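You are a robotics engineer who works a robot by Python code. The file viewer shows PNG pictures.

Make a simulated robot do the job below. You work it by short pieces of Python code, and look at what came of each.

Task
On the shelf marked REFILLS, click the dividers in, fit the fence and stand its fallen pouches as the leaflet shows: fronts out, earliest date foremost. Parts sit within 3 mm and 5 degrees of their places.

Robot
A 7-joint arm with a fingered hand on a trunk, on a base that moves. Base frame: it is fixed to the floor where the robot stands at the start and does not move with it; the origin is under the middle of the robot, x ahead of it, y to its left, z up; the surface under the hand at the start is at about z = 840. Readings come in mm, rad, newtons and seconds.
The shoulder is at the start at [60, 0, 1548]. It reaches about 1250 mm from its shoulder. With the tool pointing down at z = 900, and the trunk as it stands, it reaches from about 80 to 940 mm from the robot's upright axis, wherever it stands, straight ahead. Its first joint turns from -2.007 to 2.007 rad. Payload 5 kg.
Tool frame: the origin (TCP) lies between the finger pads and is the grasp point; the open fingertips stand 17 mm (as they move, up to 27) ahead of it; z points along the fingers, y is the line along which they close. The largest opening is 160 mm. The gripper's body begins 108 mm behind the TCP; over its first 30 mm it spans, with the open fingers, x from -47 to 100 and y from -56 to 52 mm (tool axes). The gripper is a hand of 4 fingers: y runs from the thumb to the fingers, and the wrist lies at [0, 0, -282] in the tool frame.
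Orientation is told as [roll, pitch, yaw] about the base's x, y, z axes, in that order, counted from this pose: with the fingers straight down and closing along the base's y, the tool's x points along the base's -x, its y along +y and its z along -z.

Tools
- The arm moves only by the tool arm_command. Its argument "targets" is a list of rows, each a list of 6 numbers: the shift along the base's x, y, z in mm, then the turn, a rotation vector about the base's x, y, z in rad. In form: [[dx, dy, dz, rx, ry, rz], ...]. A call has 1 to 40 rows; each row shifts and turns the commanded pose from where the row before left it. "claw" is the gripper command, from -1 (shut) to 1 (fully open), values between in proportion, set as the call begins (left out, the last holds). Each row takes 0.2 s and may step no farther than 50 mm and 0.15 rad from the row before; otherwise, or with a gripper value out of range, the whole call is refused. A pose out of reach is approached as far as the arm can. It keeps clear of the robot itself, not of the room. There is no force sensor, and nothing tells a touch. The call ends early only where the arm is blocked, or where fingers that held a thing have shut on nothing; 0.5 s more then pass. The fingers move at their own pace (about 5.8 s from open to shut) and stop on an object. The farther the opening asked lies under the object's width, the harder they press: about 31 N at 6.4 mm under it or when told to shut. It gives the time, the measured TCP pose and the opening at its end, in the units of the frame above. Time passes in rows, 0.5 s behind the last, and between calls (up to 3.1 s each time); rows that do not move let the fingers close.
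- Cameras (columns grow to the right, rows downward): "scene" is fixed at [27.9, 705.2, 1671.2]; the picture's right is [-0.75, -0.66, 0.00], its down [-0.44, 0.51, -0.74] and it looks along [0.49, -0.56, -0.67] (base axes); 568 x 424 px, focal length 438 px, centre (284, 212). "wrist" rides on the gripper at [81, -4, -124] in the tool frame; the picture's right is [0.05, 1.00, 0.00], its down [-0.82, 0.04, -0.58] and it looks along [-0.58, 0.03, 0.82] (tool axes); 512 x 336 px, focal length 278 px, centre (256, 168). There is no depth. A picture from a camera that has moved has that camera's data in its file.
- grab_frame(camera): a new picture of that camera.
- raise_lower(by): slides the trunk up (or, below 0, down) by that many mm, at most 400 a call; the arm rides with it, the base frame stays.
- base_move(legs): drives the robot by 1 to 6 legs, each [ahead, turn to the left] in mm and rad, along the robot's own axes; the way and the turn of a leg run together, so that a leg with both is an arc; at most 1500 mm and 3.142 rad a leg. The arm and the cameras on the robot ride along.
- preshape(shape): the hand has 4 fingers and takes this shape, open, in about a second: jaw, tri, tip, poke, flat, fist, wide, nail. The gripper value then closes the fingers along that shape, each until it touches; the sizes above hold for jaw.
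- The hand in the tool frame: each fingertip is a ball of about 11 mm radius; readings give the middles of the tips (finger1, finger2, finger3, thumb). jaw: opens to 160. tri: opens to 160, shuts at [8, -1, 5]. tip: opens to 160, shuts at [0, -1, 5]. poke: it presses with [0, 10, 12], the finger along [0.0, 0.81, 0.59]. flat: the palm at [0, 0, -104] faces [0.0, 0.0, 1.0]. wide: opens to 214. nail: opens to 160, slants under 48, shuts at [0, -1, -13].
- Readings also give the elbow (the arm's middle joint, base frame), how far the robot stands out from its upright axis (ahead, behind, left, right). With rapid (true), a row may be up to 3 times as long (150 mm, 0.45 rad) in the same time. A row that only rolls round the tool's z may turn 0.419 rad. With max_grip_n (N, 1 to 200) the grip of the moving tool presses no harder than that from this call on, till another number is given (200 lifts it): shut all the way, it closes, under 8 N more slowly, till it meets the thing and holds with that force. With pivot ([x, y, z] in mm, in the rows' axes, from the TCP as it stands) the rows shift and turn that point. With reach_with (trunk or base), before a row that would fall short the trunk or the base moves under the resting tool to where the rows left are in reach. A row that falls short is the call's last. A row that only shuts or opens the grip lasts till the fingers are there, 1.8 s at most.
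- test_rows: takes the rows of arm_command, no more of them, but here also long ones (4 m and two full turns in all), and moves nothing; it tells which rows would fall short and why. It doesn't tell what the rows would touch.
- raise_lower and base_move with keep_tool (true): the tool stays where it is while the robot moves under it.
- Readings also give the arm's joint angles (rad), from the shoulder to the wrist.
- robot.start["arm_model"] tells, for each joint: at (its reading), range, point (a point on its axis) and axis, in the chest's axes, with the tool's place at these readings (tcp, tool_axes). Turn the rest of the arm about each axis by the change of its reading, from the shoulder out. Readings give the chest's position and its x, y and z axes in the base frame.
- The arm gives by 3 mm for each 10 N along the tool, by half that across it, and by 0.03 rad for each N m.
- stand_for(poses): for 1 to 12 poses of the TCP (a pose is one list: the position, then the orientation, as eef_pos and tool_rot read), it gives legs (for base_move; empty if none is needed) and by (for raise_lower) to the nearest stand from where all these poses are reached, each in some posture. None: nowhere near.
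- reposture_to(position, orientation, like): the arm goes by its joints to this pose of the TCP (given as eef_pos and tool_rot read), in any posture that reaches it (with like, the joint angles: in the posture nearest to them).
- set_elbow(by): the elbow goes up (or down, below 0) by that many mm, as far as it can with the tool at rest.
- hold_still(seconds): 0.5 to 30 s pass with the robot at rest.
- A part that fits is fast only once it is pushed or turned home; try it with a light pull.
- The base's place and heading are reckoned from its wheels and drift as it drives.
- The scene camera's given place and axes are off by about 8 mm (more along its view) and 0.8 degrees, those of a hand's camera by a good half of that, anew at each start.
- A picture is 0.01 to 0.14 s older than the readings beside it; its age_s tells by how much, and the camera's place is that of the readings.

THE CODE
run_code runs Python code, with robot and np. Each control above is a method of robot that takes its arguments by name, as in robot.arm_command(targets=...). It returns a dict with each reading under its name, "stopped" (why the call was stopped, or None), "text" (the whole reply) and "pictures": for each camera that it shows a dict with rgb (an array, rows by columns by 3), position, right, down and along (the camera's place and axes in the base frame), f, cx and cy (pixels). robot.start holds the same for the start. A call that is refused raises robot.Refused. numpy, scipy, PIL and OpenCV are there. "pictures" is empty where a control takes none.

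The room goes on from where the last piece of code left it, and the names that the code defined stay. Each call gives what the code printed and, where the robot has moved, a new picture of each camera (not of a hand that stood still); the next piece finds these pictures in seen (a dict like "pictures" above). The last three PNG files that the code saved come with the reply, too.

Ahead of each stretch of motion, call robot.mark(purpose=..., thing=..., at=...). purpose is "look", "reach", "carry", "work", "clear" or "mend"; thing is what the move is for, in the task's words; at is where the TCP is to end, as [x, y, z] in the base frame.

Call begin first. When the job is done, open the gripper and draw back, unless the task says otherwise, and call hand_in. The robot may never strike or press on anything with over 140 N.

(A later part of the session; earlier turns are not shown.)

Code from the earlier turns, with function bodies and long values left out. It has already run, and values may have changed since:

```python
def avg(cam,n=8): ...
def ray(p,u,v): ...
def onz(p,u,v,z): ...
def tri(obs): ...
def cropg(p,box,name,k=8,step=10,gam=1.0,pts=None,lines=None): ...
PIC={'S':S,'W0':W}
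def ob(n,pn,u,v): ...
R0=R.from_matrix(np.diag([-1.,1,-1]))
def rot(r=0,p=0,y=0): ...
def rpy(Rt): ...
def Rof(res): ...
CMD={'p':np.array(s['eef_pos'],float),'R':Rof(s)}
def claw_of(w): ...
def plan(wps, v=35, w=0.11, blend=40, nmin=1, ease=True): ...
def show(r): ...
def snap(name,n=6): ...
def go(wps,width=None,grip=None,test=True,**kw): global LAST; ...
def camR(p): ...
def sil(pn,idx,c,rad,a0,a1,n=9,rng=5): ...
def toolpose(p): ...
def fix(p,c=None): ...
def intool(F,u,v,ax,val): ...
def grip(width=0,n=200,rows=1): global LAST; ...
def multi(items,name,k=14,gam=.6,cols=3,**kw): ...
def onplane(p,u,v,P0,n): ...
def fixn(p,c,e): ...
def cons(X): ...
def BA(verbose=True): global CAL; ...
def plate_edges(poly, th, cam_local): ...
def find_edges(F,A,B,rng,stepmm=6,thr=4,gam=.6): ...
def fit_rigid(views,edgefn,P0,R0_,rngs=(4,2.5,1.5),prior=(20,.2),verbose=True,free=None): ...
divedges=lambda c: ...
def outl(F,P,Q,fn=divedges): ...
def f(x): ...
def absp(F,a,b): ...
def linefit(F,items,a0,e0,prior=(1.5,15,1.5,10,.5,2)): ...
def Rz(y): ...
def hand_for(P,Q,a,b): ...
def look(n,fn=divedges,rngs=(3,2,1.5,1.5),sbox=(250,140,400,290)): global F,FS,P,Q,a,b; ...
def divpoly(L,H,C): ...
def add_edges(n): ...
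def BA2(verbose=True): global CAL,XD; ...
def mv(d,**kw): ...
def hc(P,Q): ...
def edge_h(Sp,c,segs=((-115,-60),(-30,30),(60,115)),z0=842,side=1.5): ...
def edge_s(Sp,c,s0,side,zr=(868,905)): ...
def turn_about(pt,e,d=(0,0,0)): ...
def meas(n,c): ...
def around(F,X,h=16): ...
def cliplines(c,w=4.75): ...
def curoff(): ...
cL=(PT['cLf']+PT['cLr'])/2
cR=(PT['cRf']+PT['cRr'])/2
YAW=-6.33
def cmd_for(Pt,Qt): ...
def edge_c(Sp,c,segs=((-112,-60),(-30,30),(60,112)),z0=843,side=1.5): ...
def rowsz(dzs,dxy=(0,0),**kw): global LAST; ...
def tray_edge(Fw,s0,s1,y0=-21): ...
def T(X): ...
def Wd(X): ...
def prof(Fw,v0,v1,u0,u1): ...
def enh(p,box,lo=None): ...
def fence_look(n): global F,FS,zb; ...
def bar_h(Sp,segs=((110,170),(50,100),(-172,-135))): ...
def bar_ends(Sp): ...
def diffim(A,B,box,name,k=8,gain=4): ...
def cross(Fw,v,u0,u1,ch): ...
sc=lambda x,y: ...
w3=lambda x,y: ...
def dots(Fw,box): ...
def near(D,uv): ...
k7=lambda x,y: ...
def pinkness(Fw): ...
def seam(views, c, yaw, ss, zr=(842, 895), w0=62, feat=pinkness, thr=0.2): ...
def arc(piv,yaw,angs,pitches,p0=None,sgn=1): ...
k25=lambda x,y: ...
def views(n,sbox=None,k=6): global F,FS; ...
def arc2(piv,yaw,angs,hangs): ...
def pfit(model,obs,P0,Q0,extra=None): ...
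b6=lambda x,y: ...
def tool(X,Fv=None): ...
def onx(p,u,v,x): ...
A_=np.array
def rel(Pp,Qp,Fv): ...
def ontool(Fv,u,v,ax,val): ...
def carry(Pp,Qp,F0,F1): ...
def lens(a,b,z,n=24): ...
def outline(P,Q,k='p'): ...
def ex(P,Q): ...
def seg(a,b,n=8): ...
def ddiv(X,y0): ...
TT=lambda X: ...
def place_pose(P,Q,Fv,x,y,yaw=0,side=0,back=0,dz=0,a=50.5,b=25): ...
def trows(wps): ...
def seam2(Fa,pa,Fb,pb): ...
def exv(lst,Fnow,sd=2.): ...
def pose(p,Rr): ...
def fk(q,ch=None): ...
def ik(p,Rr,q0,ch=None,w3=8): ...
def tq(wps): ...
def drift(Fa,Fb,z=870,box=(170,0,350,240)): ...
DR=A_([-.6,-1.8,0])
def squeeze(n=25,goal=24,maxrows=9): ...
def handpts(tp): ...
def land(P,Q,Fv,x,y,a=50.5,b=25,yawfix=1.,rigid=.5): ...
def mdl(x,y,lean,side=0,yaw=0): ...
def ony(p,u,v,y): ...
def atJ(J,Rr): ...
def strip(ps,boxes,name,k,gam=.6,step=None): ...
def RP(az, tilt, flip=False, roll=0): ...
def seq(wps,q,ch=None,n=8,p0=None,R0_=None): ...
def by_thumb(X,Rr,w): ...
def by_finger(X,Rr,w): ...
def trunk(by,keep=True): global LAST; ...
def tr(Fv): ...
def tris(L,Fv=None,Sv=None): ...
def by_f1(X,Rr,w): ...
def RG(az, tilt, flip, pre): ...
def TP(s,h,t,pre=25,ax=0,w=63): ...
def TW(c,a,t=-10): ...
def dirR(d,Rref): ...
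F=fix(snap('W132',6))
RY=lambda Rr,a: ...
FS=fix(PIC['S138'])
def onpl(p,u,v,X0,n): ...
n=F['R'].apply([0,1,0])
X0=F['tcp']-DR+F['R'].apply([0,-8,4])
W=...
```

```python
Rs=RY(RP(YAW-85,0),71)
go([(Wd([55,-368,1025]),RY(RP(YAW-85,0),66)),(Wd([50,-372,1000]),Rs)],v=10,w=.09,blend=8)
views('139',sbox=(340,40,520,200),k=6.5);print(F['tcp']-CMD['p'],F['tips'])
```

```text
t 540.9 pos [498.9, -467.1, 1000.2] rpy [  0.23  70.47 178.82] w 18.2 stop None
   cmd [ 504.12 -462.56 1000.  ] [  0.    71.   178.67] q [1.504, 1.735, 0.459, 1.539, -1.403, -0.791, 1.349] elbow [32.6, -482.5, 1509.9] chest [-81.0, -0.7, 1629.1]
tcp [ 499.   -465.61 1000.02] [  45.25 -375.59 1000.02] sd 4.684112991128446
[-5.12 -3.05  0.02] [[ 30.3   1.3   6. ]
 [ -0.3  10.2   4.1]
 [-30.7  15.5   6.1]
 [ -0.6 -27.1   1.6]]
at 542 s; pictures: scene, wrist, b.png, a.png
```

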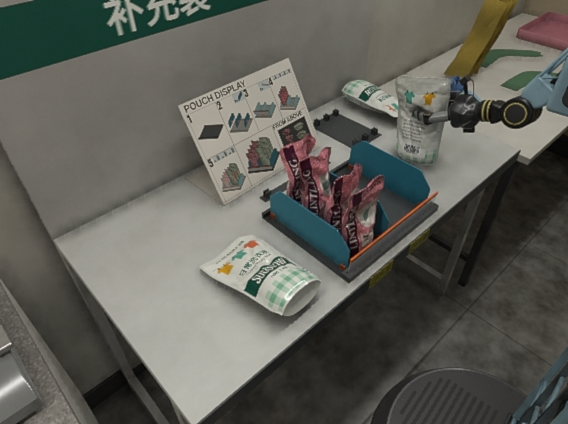

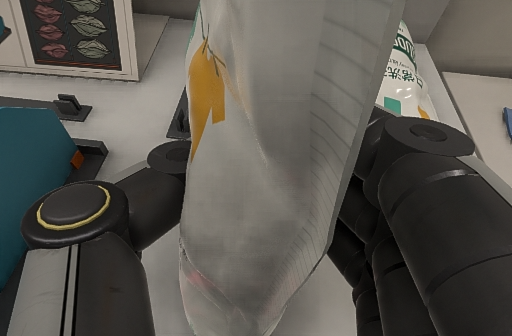

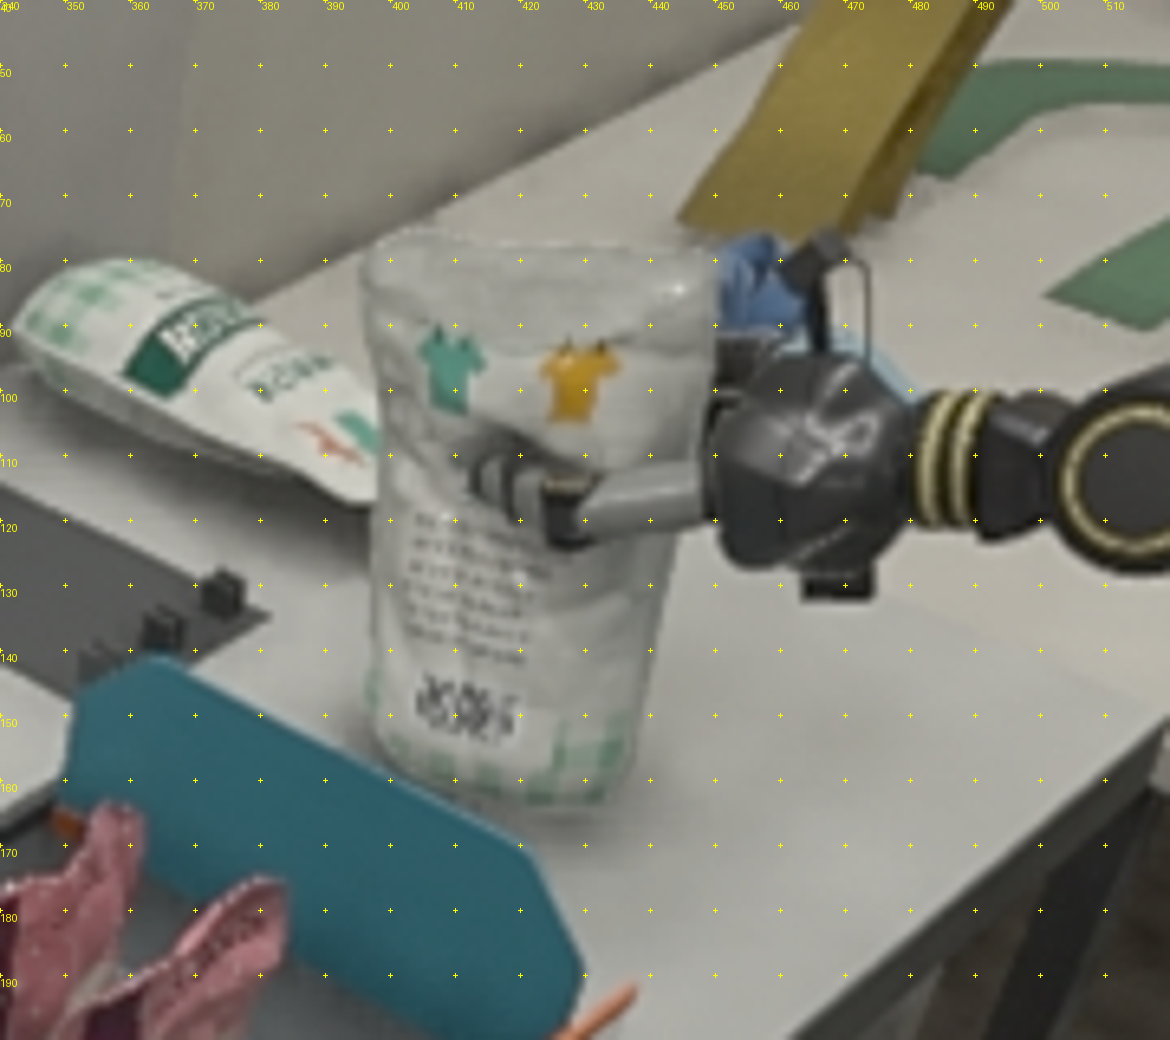

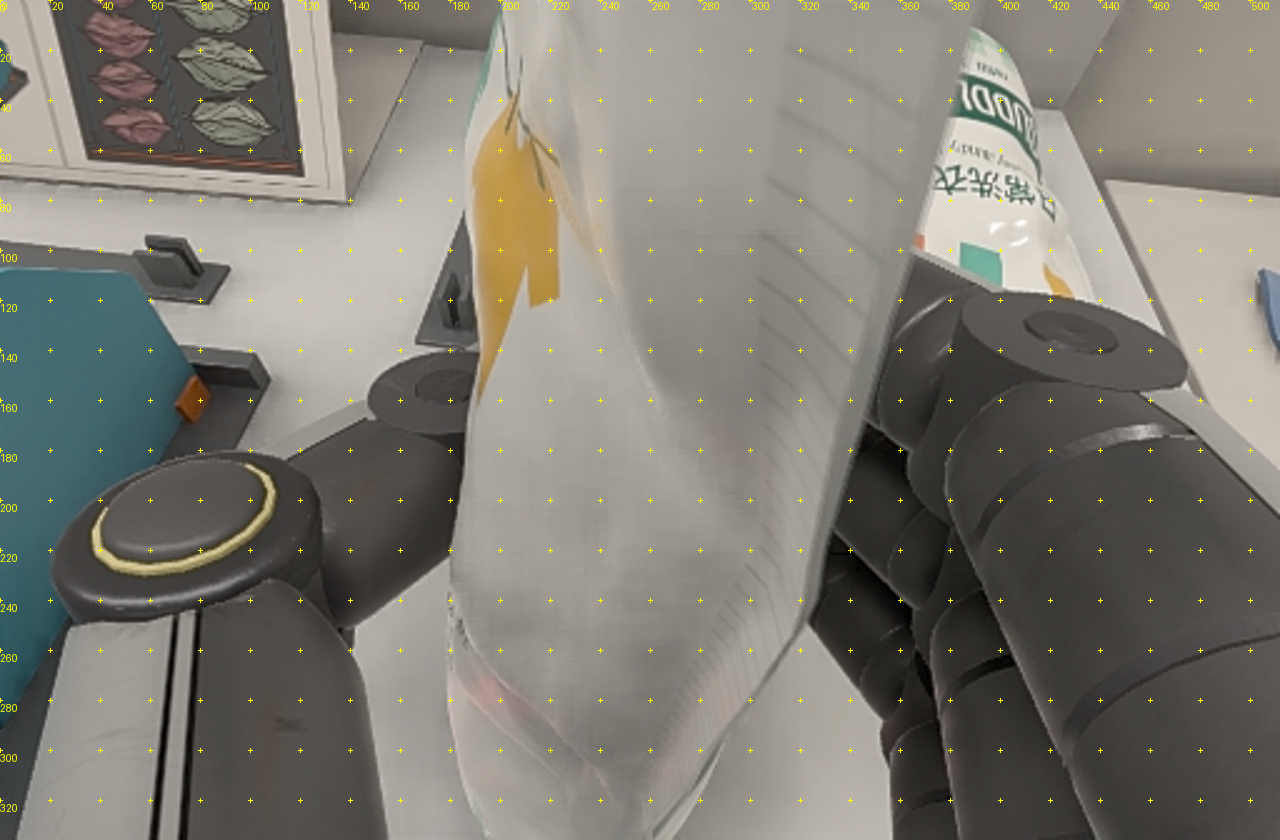

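```python
n=F['R'].apply([0,1,0]);X0=F['tcp']-DR+F['R'].apply([0,-8,4]);print(T(X0))
W={k:onpl(FS,*uv,X0,n) for k,uv in dict(BL=(437,161),TL=(450,79),CL=(395,81),BR=(398,153)).items()}
for k in W: print(k,T(W[k]).round(1))
FS=fix(avg('scene',3))
Qw=Rz(YAW+95)
cropg(FS,(380,120,460,180),'b.png',14,gam=1.2,step=10,lines=[np.r_[X0[:2],z]+Qw.apply(lens(66,34,0)) for z in (840,)])
cropg(FS,(380,120,460,180),'a.png',14,gam=1.2,step=10)
```

```text
[  48.71 -365.44  998.67]
BL [ -45.7 -373.8  855.2]
TL [ -20.2 -371.2 1122.2]
CL [ 144.6 -357.  1064.4]
BR [  89.2 -362.2  824.1]
at 542 s; pictures: b.png, a.png
```

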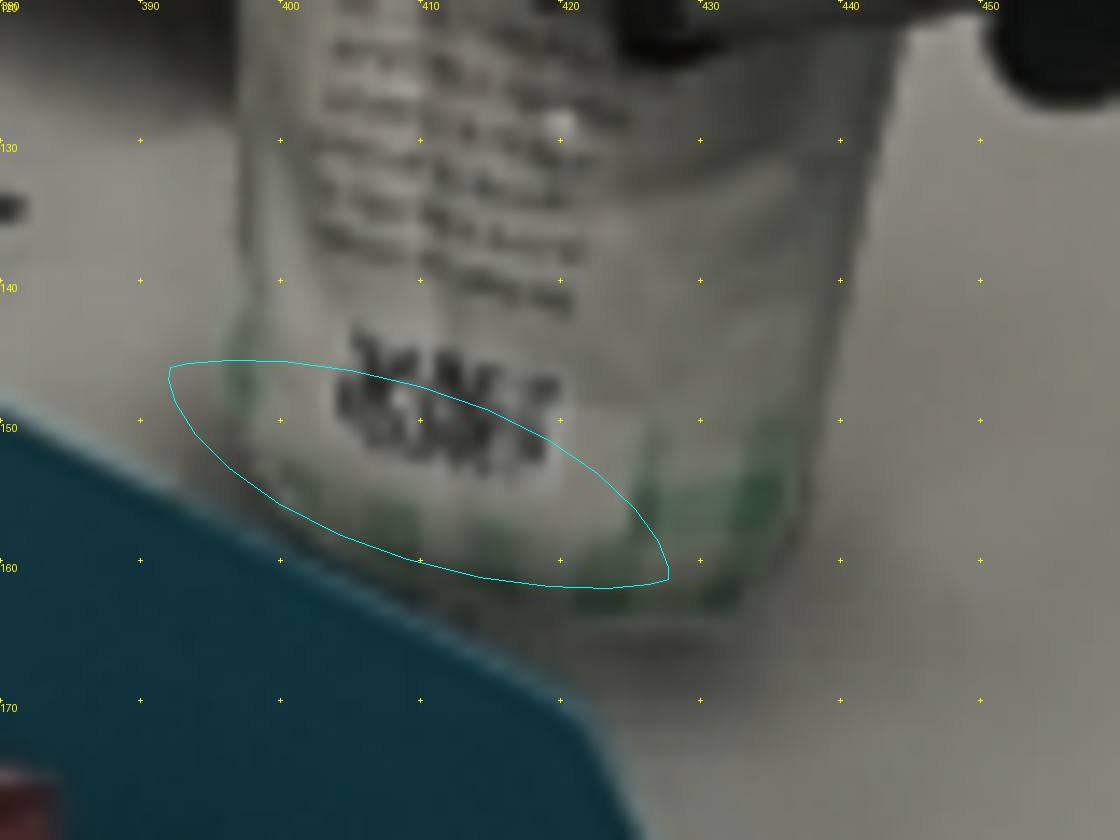

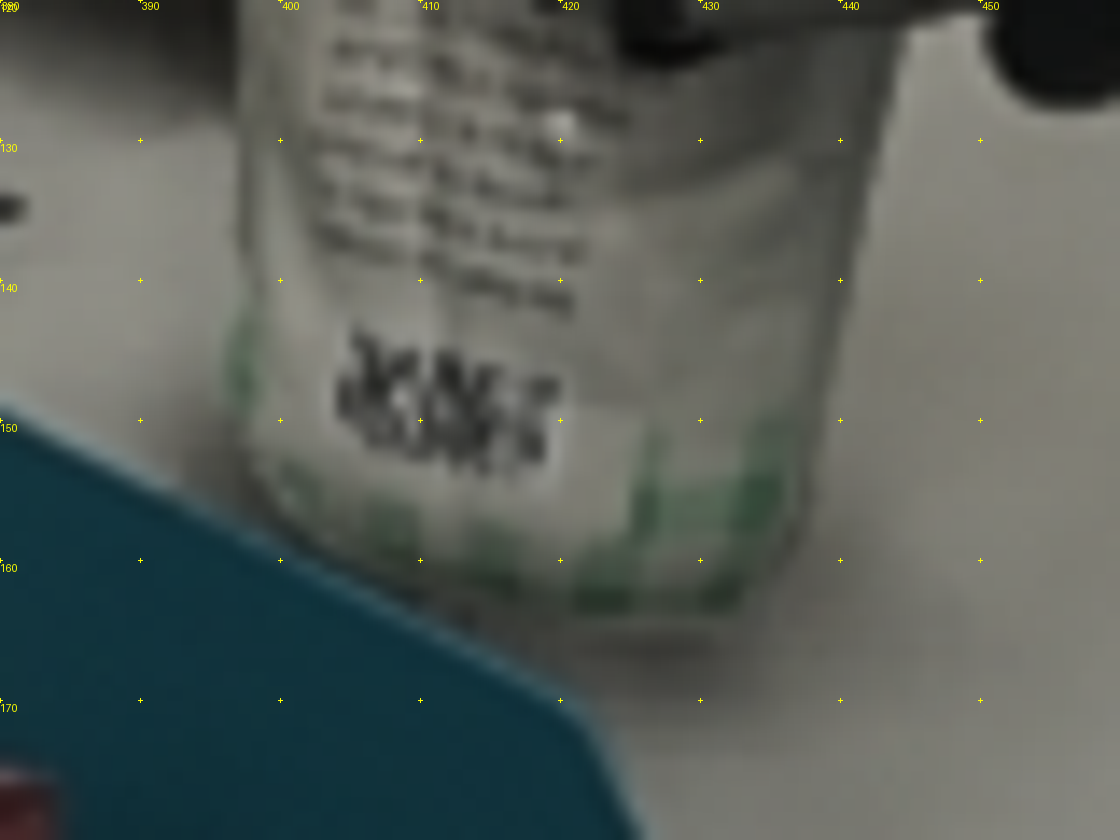

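```python
go([(CMD['p']+Rz(YAW+5).apply([-19,0,-5]),RY(RP(YAW-85,0),75))],v=6,w=.03)
robot.mark(purpose='clear',thing='white pouch 05 JAN 29',at=[float(x) for x in Wd([-90,-380,1000])])
grip(80,200,2)
views('140',sbox=(340,40,520,200),k=6.5);print(F['tcp']-CMD['p'],F['tips'])
```

```text
t 543.9 pos [480.6, -464.6, 996.0] rpy [  0.23  74.77 178.82] w 18.1 stop None
   cmd [ 485.12 -462.12  995.  ] [  0.    75.   178.67] q [1.545, 1.775, 0.449, 1.517, -1.478, -0.867, 1.368] elbow [11.2, -479.9, 1491.8] chest [-81.1, 0.3, 1627.0]
t 545.9 pos [480.9, -465.5, 993.7] rpy [  0.23  74.77 178.82] w 80.3 stop None
   cmd [ 485.12 -462.12  995.  ] [  0.    75.   178.67] q [1.541, 1.78, 0.447, 1.508, -1.48, -0.871, 1.37] elbow [10.4, -477.9, 1485.2] chest [-80.6, -0.1, 1627.0]
[[29.6, 51.0, 6.5], [0.2, 50.7, 6.1], [-29.6, 51.2, 5.2], [-0.1, -53.1, 3.9]]
tcp [ 481.61 -464.41  992.94] [  27.83 -376.32  992.94] sd 10.497139778033059
[-3.51 -2.29 -2.06] [[ 29.6  51.    6.5]
 [  0.2  50.7   6.1]
 [-29.6  51.2   5.2]
 [ -0.1 -53.1   3.9]]
at 546 s; pictures: scene, wrist, b.png, a.png
```

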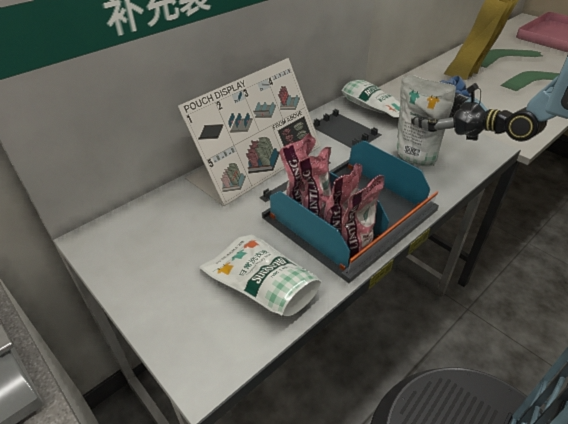

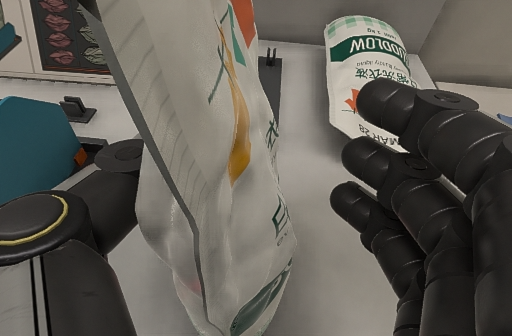

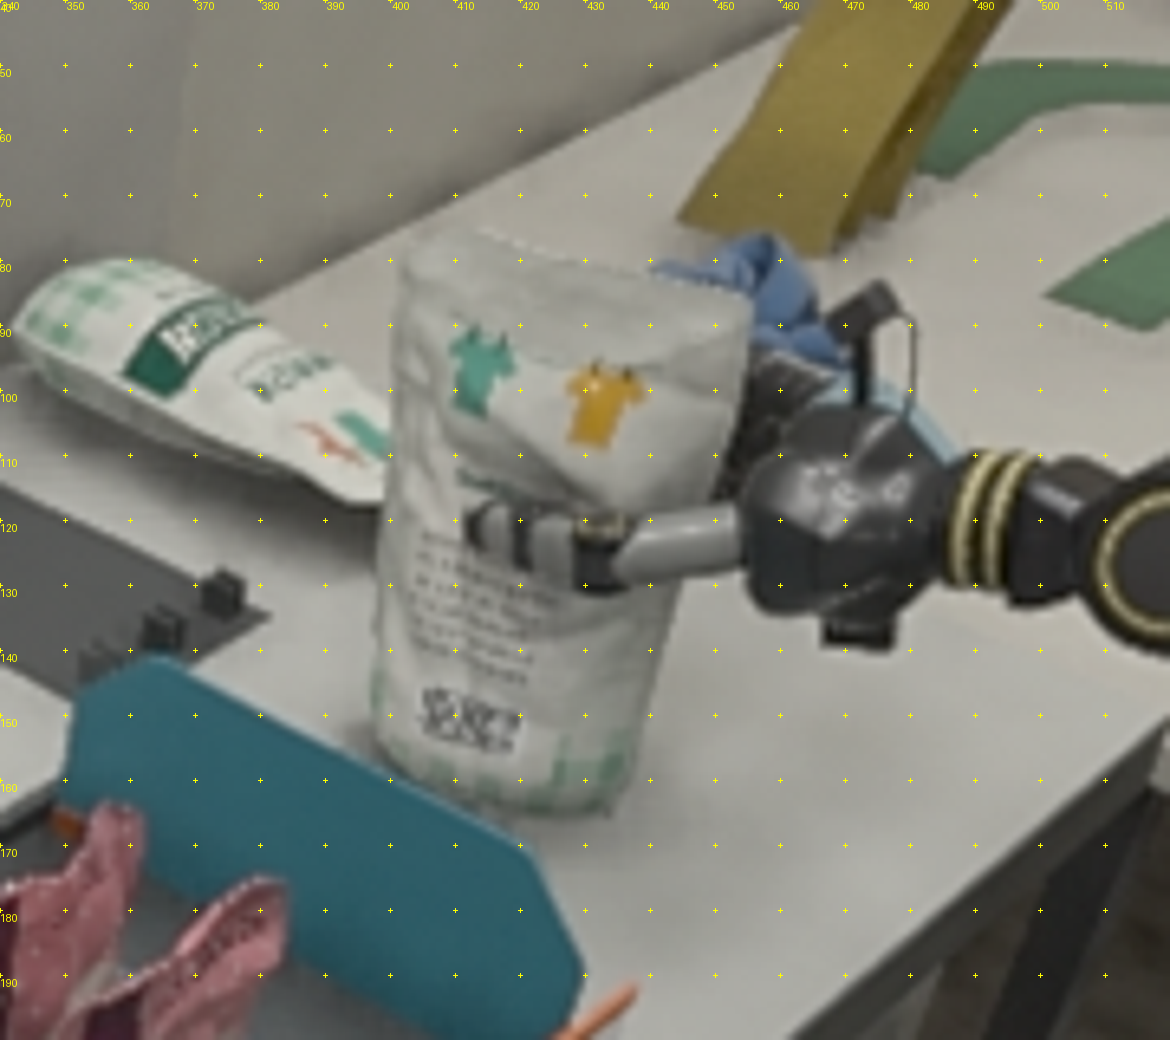

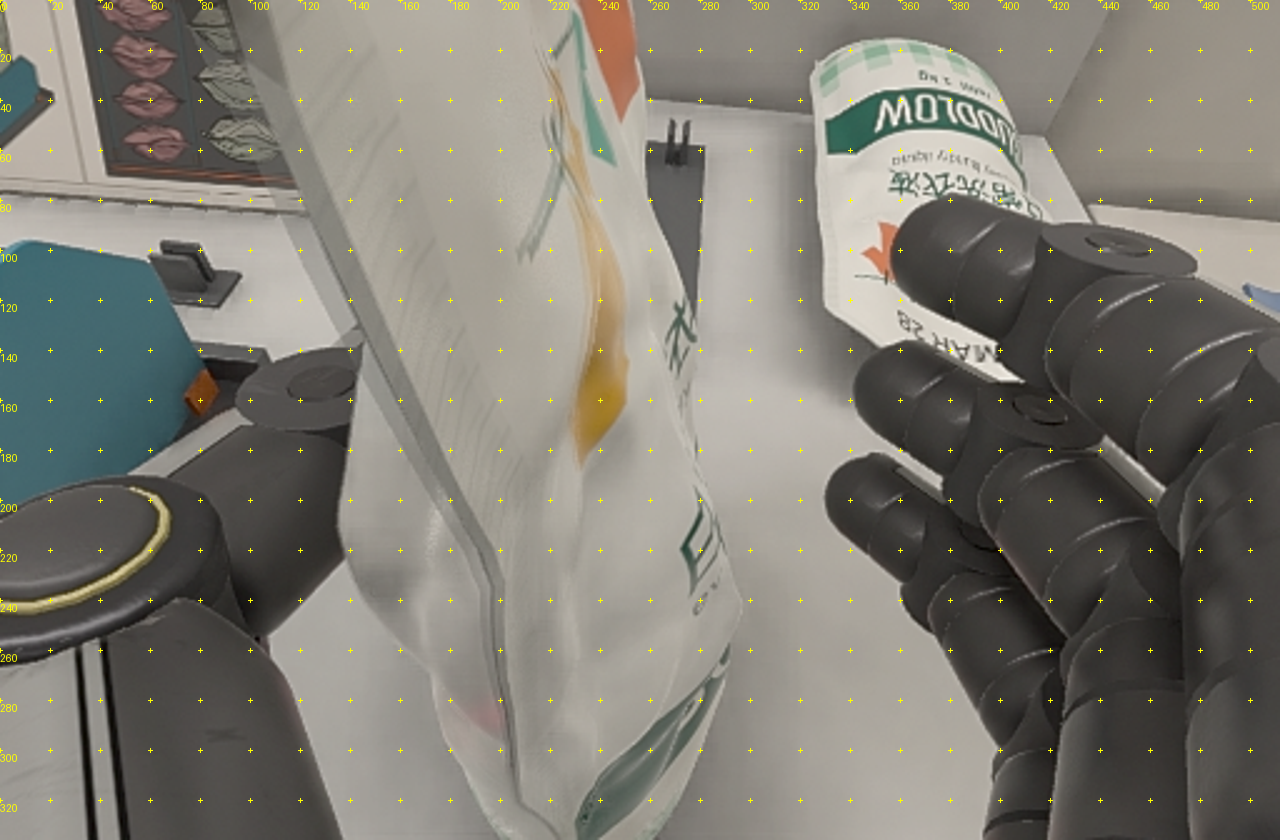

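```python
Sa=fix(avg('scene',2))
go([(CMD['p']+CMD['R'].apply([0,-16,0]),None)],width=92,v=6)
views('141',sbox=(340,40,520,200),k=6.5);print(F['tcp']-CMD['p'],F['tips'])
strip([Sa,FS],(380,60,480,180),'b.png',7,gam=1)
```

```text
t 547.9 pos [483.0, -449.8, 992.5] rpy [  0.23  74.6  178.71] w 91.3 stop None
   cmd [ 485.49 -446.12  995.  ] [  0.    75.   178.67] q [1.543, 1.785, 0.45, 1.538, -1.454, -0.871, 1.328] elbow [14.8, -478.1, 1481.1] chest [-80.8, -0.1, 1627.0]
tcp [ 483.79 -448.01  992.63] [  28.2  -359.78  992.63] sd 2.852123035188343
[-1.7  -1.89 -2.37] [[ 29.7  56.4   6.7]
 [ -0.8  56.    5.5]
 [-30.1  56.1   6.2]
 [ -0.4 -58.1   4.3]]
at 548 s; pictures: scene, wrist, a.png, b.png
```

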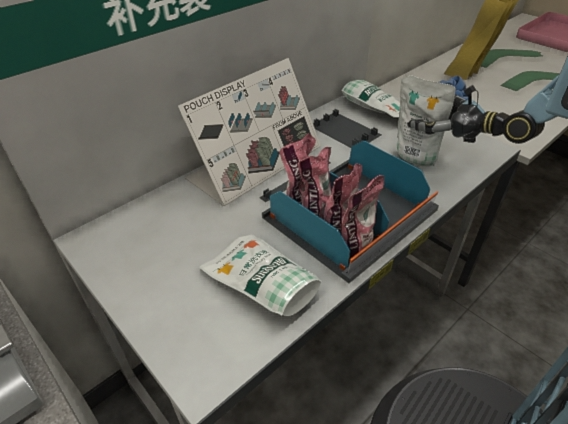

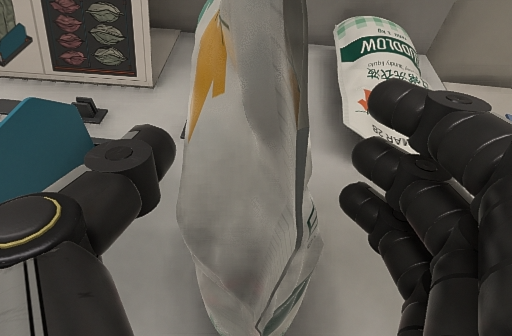

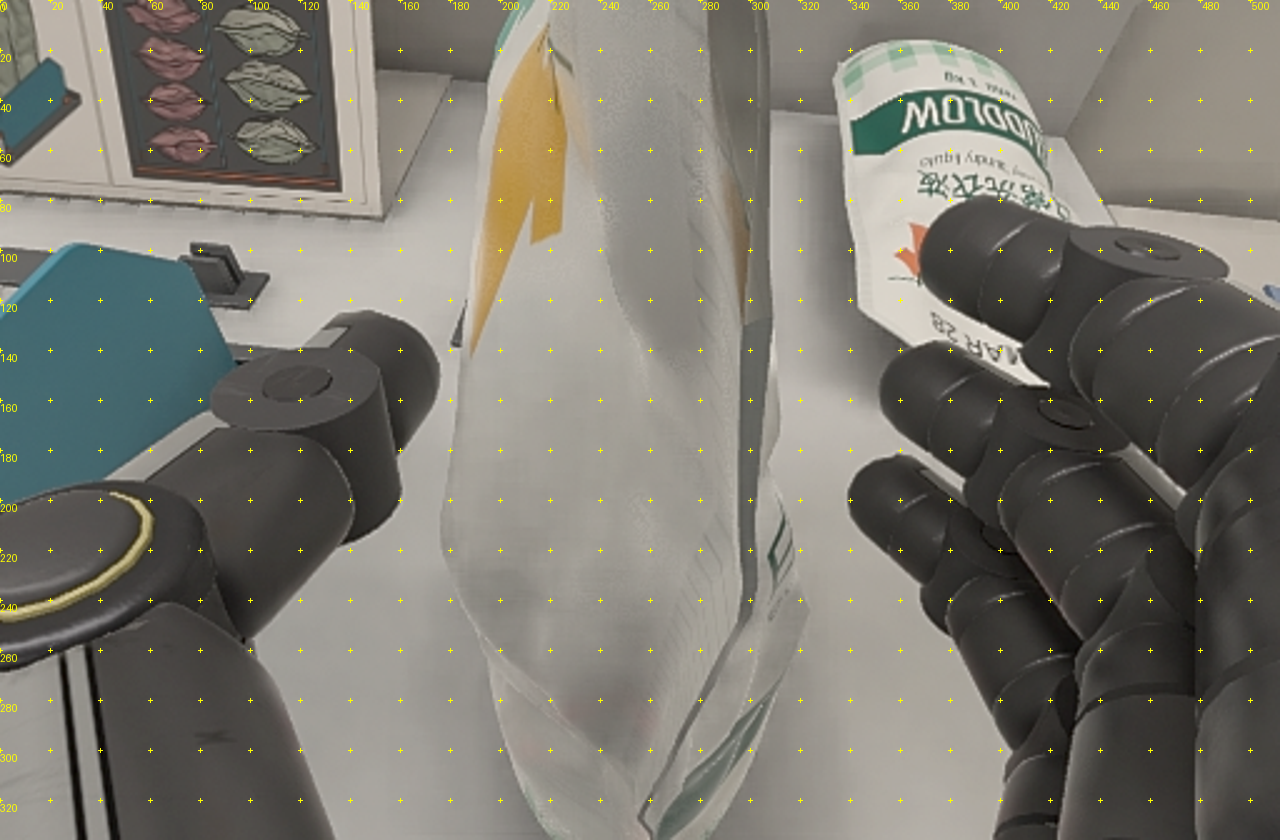

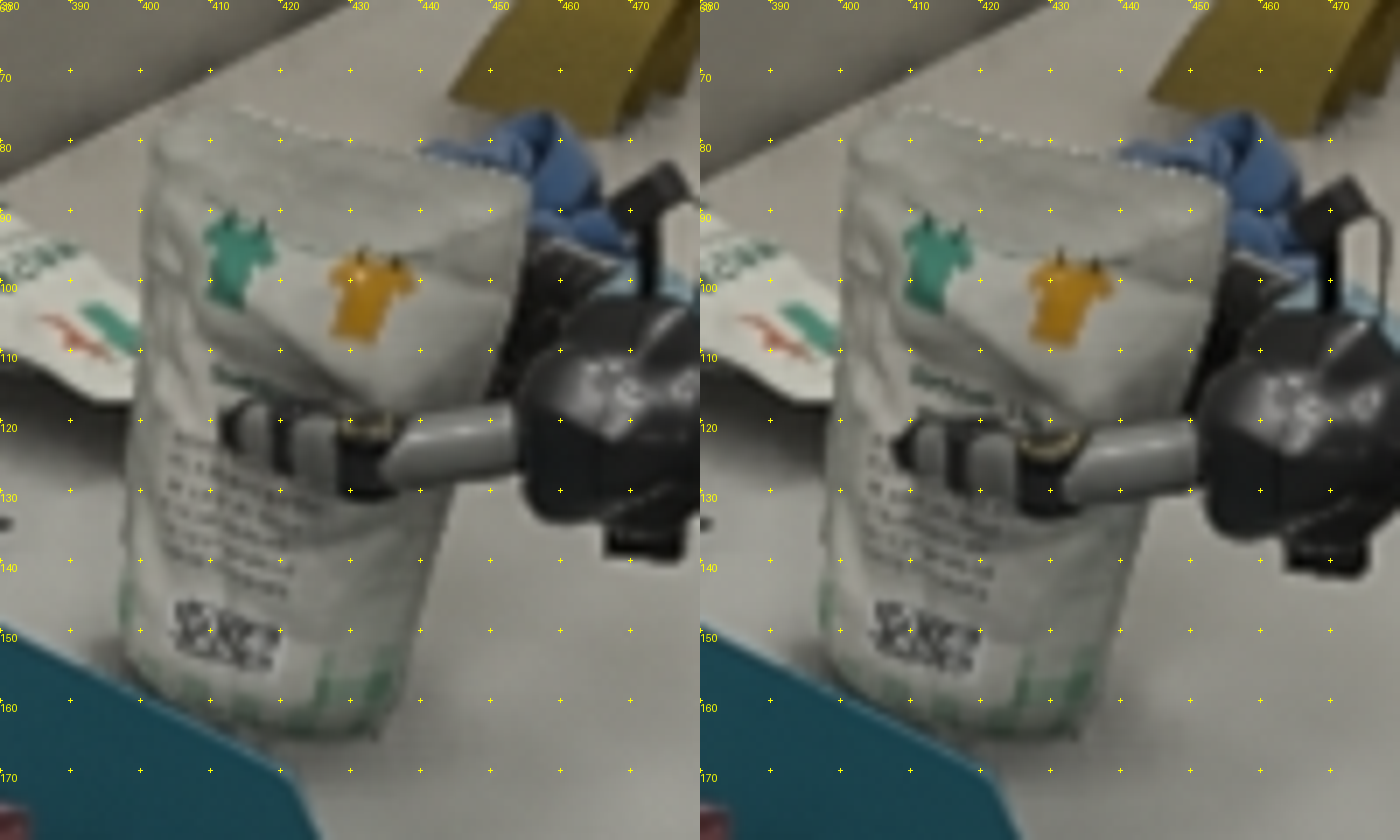

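```python
for i in range(14,52):
    p=PIC.get('W%d'%i)
    if p is not None and 'tcp' in p: print(i,T(p['tcp']).round(1),(p['R']*R0.inv()).as_euler('xyz',degrees=True).round(1),p['w'],p['tips'][:,1].round(0))
import linecache
ks=[k for k in linecache.cache if k.startswith('code')];print(len(ks),ks[:5])
```

```text
14 [ 102.5  -68.6 1028.1] [ 9.1  0.1 -6.2] 14.5 [ 18.  18.  18. -20.]
15 [ 293.6 -379.8  975.1] [ 9.3  0.2 -6.3] 14.5 [ 18.  18.  18. -20.]
16 [ 291.8 -375.   940.7] [ 9.1  0.2 -6.2] 0.1 [  8.   9.   9. -12.]
17 [ -0.6  19.8 979.3] [ 9.   0.1 -6. ] 0.4 [  8.   9.   9. -12.]
18 [ -1.  14. 961.] [12.   0.2 -5.9] 0.4 [  8.   9.   9. -12.]
19 [  0.6  18.3 958.8] [12.   0.2 -5.8] 0.4 [  8.   9.   9. -12.]
20 [  0.1  16.9 938.3] [12.   0.1 -5.8] 0.7 [  8.   9.   9. -10.]
21 [ -1.1  19.3 941.9] [12.   0.1 -5.8] 0.2 [  9.  10.   9. -10.]
22 [ -0.   15.3 936. ] [12.7  0.  -5.8] 1.0 [10. 11. 10. -8.]
23 [ -0.8  14.4 937.9] [12.5  0.2 -5.8] 0.0 [10. 11. 10. -9.]
24 [ 290.2 -327.   980. ] [11.1 -0.1 -6.1] 15.9 [ 18.  18.  19. -21.]
25 [ 294.4 -315.2  938.4] [10.9 -0.  -6.1] 0.6 [  9.   8.   9. -13.]
26 [  -0.3 -164.7  977.2] [12.1  0.2 -5.7] 0.5 [  9.   8.   9. -13.]
27 [   1.6 -167.1  956.1] [11.5  0.1 -6.2] 0.5 [  9.   8.   9. -13.]
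28 [   1.8 -166.3  935.7] [11.4  0.  -6.2] 1.9 [  9.   8.   9. -10.]
29 [   3.1 -164.7  941.3] [11.4  0.1 -6.2] 0.7 [  8.   8.   9. -11.]
30 [   1.8 -167.6  935. ] [11.4 -0.1 -6.2] 3.1 [ 10.  10.  10. -10.]
31 [   1.2 -167.3  935.1] [11.4  0.1 -6.2] 1.6 [ 10.  10.  10. -10.]
32 [207.2  -6.3 941.6] [10.9  0.1 84.1] 20.1 [ 21.  20.  21. -23.]
33 [204.6  -8.7 893. ] [10.7  0.  83.8] 0.7 [  8.   8.   8. -13.]
34 [-155.6   -7.   932.5] [11.3  0.  83.9] 0.7 [  9.   8.   8. -12.]
35 [-153.1   -8.4  913.3] [10.9  0.1 84.1] 0.7 [  9.   8.   8. -12.]
36 [-151.4   -9.   890.3] [10.9  0.1 84.1] 2.8 [ 10.   9.   9. -10.]
37 [-150.8  -10.2  892.2] [10.9  0.1 84.1] 1.9 [ 10.  10.   9. -10.]
38 [-150.5   -9.   887.2] [10.9  0.1 84.3] 3.5 [11. 12. 11. -8.]
39 [-152.1   -9.   916.3] [11.   0.1 84.1] 2.4 [11. 11. 12. -8.]
40 [-149.7   -9.2  887.1] [15.8  0.3 84.1] 2.2 [11. 11. 12. -7.]
43 [  48.4  411.7 1028.5] [-0.1  0.1 -6.4] 159.7 [ 92.  91.  90. -92.]
44 [-24.2 526.4 983.4] [-0.2  0.1 -6.4] 159.7 [ 92.  91.  90. -92.]
45 [ 34.2 531.6 867.5] [ -0.1   8.3 -10.9] 140.6 [ 81.  81.  81. -83.]
46 [ 35.  532.7 868.3] [ -0.1   8.3 -11. ] 97.4 [ 58.  55.  55. -58.]
47 [ -2.8 535.8 949.3] [ -0.1  -6.9 -11.1] 101.2 [ 63.  62.  64. -65.]
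48 [  6.9 529.1 863.7] [ -0.1   7.1 -14. ] 140.5 [ 81.  80.  81. -83.]
49 [  6.1 530.6 862.4] [ -0.1   7.  -14. ] 67.0 [ 34.  27.  31. -65.]
50 [  6.1 530.6 862.4] [ -0.1   7.  -14. ] 67.0 [ 34.  27.  31. -65.]
51 [-30.3 538.7 939.2] [ -2.6 -23.  -13.9] 20.4 [ 10.   1.  -6. -35.]
238 ['code0', 'code1', 'code2', 'code3', 'code4']
at 548 s; pictures: none, as the robot has not moved
```

```python
Rd=rot(11.4,0,180+YAW)
p0=CMD['p'].copy();pb=p0+Rz(YAW+5).apply([-135,0,15])
robot.mark(purpose='mend',thing='right divider',at=[float(x) for x in Wd([0,-162,938])])
go([(pb,None),(Wd([-110,-250,1020]),rot(4,50,178)),(Wd([-40,-170,1005]),rot(10,12,180+YAW)),(Wd([0,-167,976])+DR,Rd)],v=26,w=.13,blend=22,width=92,test='only')
rows,pe,qe=plan([(pb,None),(Wd([-110,-250,1020]),rot(4,50,178)),(Wd([-40,-170,1005]),rot(10,12,180+YAW)),(Wd([0,-167,976])+DR,Rd)],v=26,w=.13,blend=22)
print(np.cumsum(A_(rows)[:,:3],0)[:8].round())
assert robot.test_rows(targets=rows)['text'].startswith('every')
r=robot.arm_command(targets=rows[:6]);assert not r['stopped']
r=robot.arm_command(targets=rows[6:],claw=claw_of(26));LAST=r;CMD['p']=pe;CMD['R']=qe;show(r)
views('142',sbox=(330,60,490,230),k=6.5);print(F['tcp']-CMD['p'],F['tips'])
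```

```text
19 every row is in reach
fingertips at the last pose, as now bent (base frame): [[497.0, -317.0, 979.0], [467.0, -314.0, 979.0], [437.0, -310.0, 979.0], [479.0, -202.0, 958.0]]
[[ -10.    0.    1.]
 [ -31.    1.    3.]
 [ -56.    1.    6.]
 [ -81.    2.    9.]
 [-106.    2.   12.]
 [-127.    7.   15.]
 [-134.   25.   17.]
 [-132.   50.   19.]]
t 552.7 pos [474.1, -257.5, 973.3] rpy [ 11.34  -0.11 173.89] w 25.5 stop None
   cmd [ 476.42 -255.1   976.  ] [ 11.4    0.   173.67] q [0.653, 1.358, 0.29, 1.815, 1.33, -0.473, -0.248] elbow [381.2, -291.5, 1691.0] chest [-81.1, -1.1, 1627.0]
tcp [ 473.57 -257.95  972.72] [  -2.92 -172.    972.72] sd 0.9001200705235861
[-2.85 -2.85 -3.28] [[ 29.8  22.8   5.6]
 [ -0.1  23.    6.4]
 [-29.9  23.3   6.1]
 [  0.1 -24.9   4.3]]
at 553 s; pictures: scene, wrist, b.png, a.png
```

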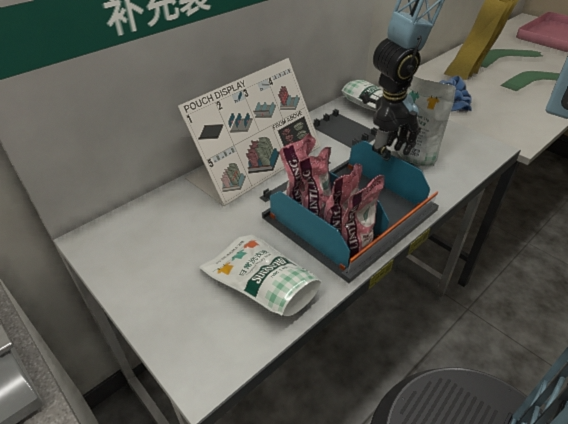

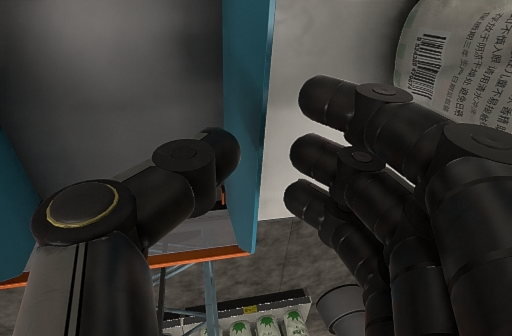

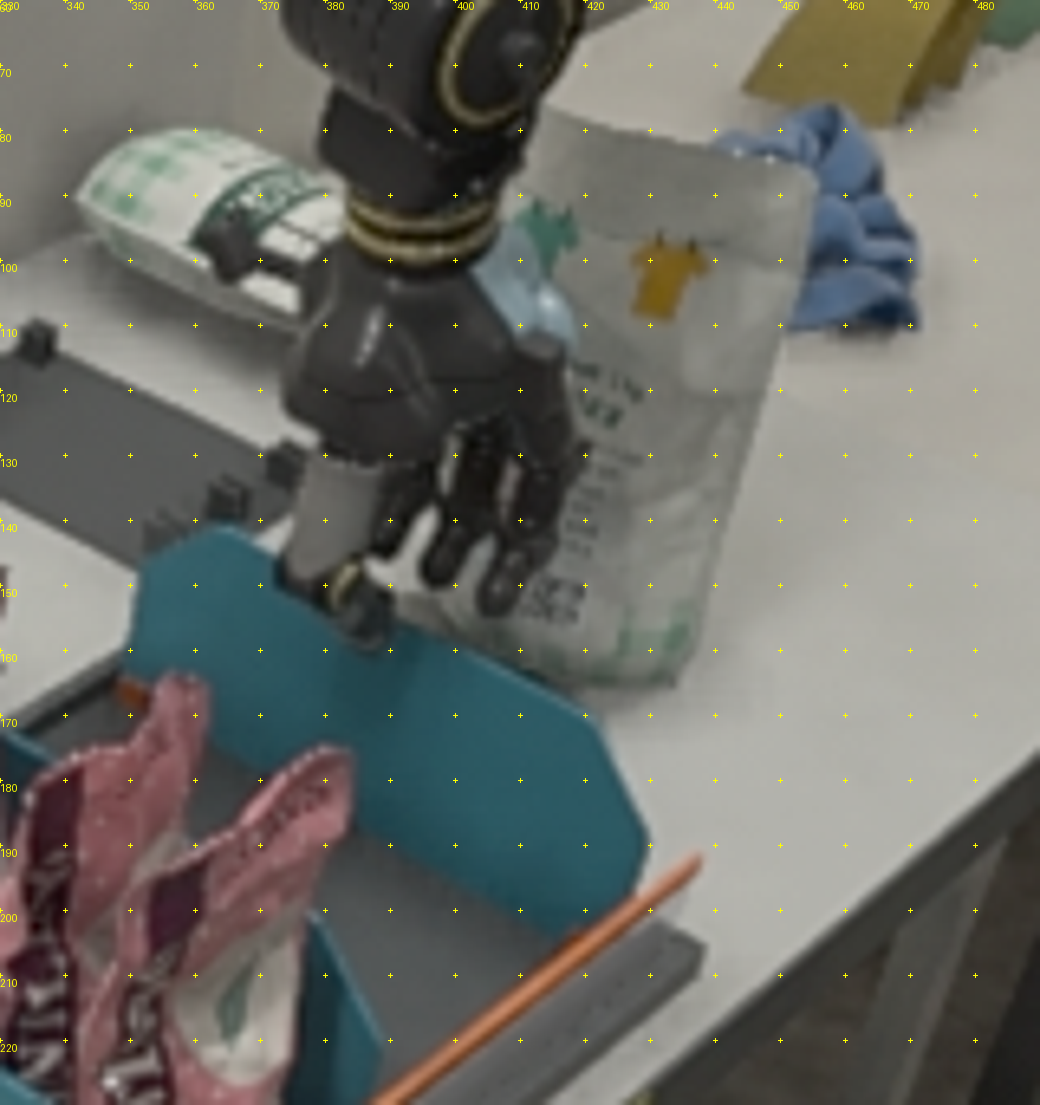

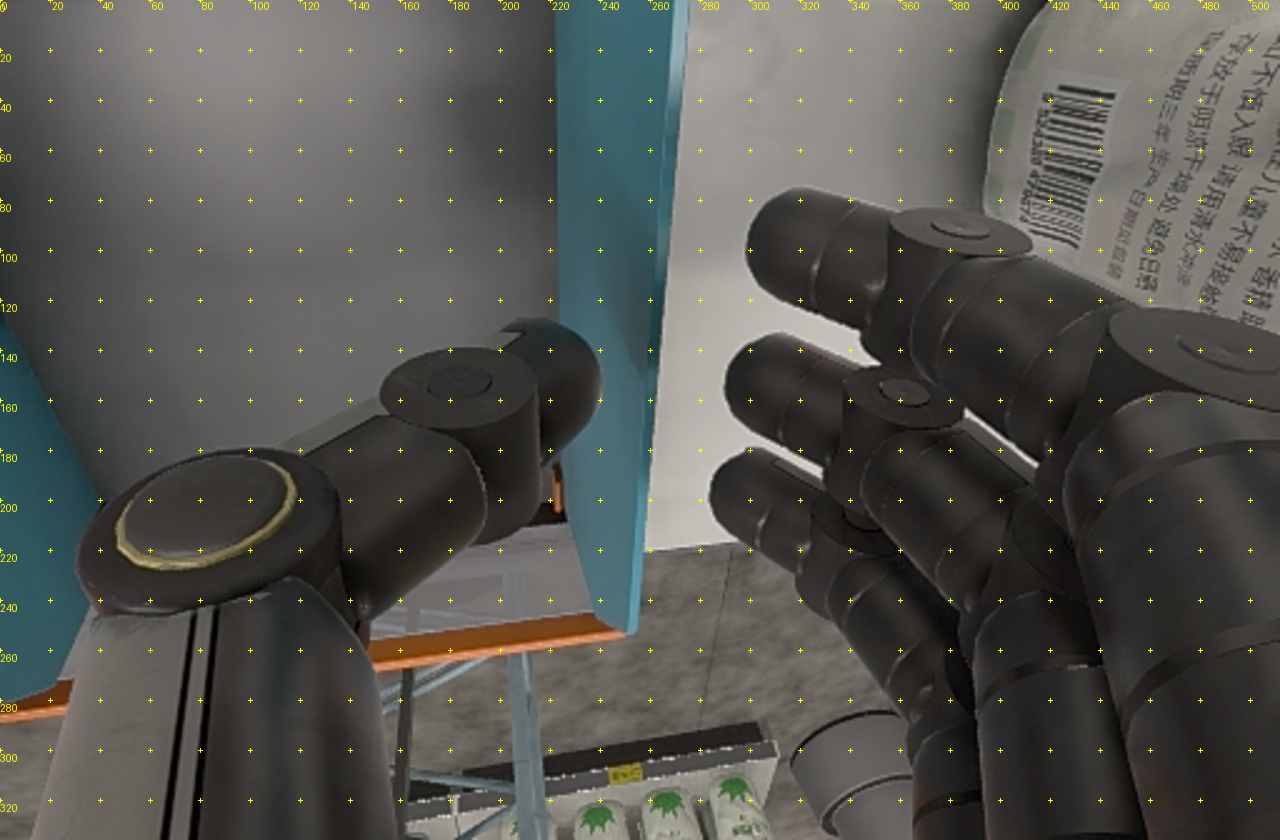

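```python
print('bottom inner face',[T(onz(F,*uv,843.5)).round(1) for uv in [(222.3,5),(222.8,60),(223.5,120),(227,207)]])
print('top centre',[T(onz(F,*uv,953)).round(1) for uv in [(272.5,5),(266,80),(260.5,160),(253,252)]])
print([T(F['tcp']+F['R'].apply(t)).round(1) for t in F['tips']])
print('closed plate plane',T(F['tcp']+F['R'].apply([0,-1.5,5.5])))
print('mid div bottom',[T(onz(F,*uv,843.5)).round(1) for uv in [(3,130),(36,192)]])
```

```text
bottom inner face [array([  51.8, -164.8,  843.5]), array([  12.2, -164.7,  843.5]), array([ -42.3, -164.6,  843.5]), array([-153.8, -167.2,  843.5])]
top centre [array([  62. , -174.4,  953. ]), array([  30.2, -174. ,  953. ]), array([ -16.6, -174.3,  953. ]), array([ -99.7, -173.9,  953. ])]
[array([  26.9, -195.4,  971.7]), array([  -3. , -195.8,  971. ]), array([ -32.8, -196.1,  971.4]), array([  -2.9, -148.4,  963.6])]
closed plate plane [  -2.93 -171.61  967.03]
mid div bottom [array([-43.4,  15.7, 843.5]), array([-109.4,   15.1,  843.5])]
at 553 s; pictures: none, as the robot has not moved
```

```python
mv([2.5,-1.4,-32.7],v=10)
grip(0,200,1)
robot.mark(purpose='work',thing='right divider',at=[float(x) for x in Wd([0,-165,935])])
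p1=CMD['p']+Rz(YAW).apply([0,6.8,-2])
go([(p1,None),(np.r_[p1[:2],924],None)],v=4,blend=0)
views('143',sbox=(330,100,460,230),k=8);print(F['tcp']-CMD['p'],F['tips'])
print(edge_c(PIC['S143'],cR))
cropg(F,(190,0,320,300),'a.png',4,gam=.6,step=10)
```

```text
t 554.2 pos [474.8, -259.5, 940.8] rpy [ 11.46   0.   173.89] w 25.5 stop None
   cmd [ 478.75 -256.76  943.3 ] [ 11.4    0.   173.67] q [0.646, 1.419, 0.278, 1.758, 1.304, -0.466, -0.232] elbow [383.3, -291.4, 1662.3] chest [-80.7, -0.6, 1627.0]
t 555.7 pos [475.5, -257.5, 940.3] rpy [ 11.34   0.   173.89] w 0.0 stop None
   cmd [ 478.75 -256.76  943.3 ] [ 11.4    0.   173.67] q [0.646, 1.421, 0.278, 1.756, 1.302, -0.466, -0.232] elbow [386.3, -291.1, 1660.6] chest [-80.8, -1.0, 1626.7]
[[30.5, 8.0, 6.1], [-0.8, 8.1, 5.9], [-29.9, 7.9, 6.0], [-0.2, -12.5, 3.8]]
t 557.7 pos [476.3, -250.9, 934.1] rpy [ 11.75  -0.23 174.06] w 2.1 stop None
   cmd [ 479.5  -250.01  924.  ] [ 11.4    0.   173.67] q [0.628, 1.436, 0.278, 1.74, 1.314, -0.475, -0.232] elbow [391.7, -282.0, 1653.3] chest [-82.4, 0.6, 1627.4]
tcp [ 478.28 -251.56  933.89] [   1.06 -165.14  933.89] sd 1.825710165123438
[-1.23 -1.56  9.89] [[ 29.6   9.2   5.9]
 [  0.3   8.7   6. ]
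 [-29.4   9.7   6.4]
 [  0.   -9.4   2.3]]
[842.5, 844.6, 843.2]
at 558 s; pictures: scene, wrist, b.png, a.png
```

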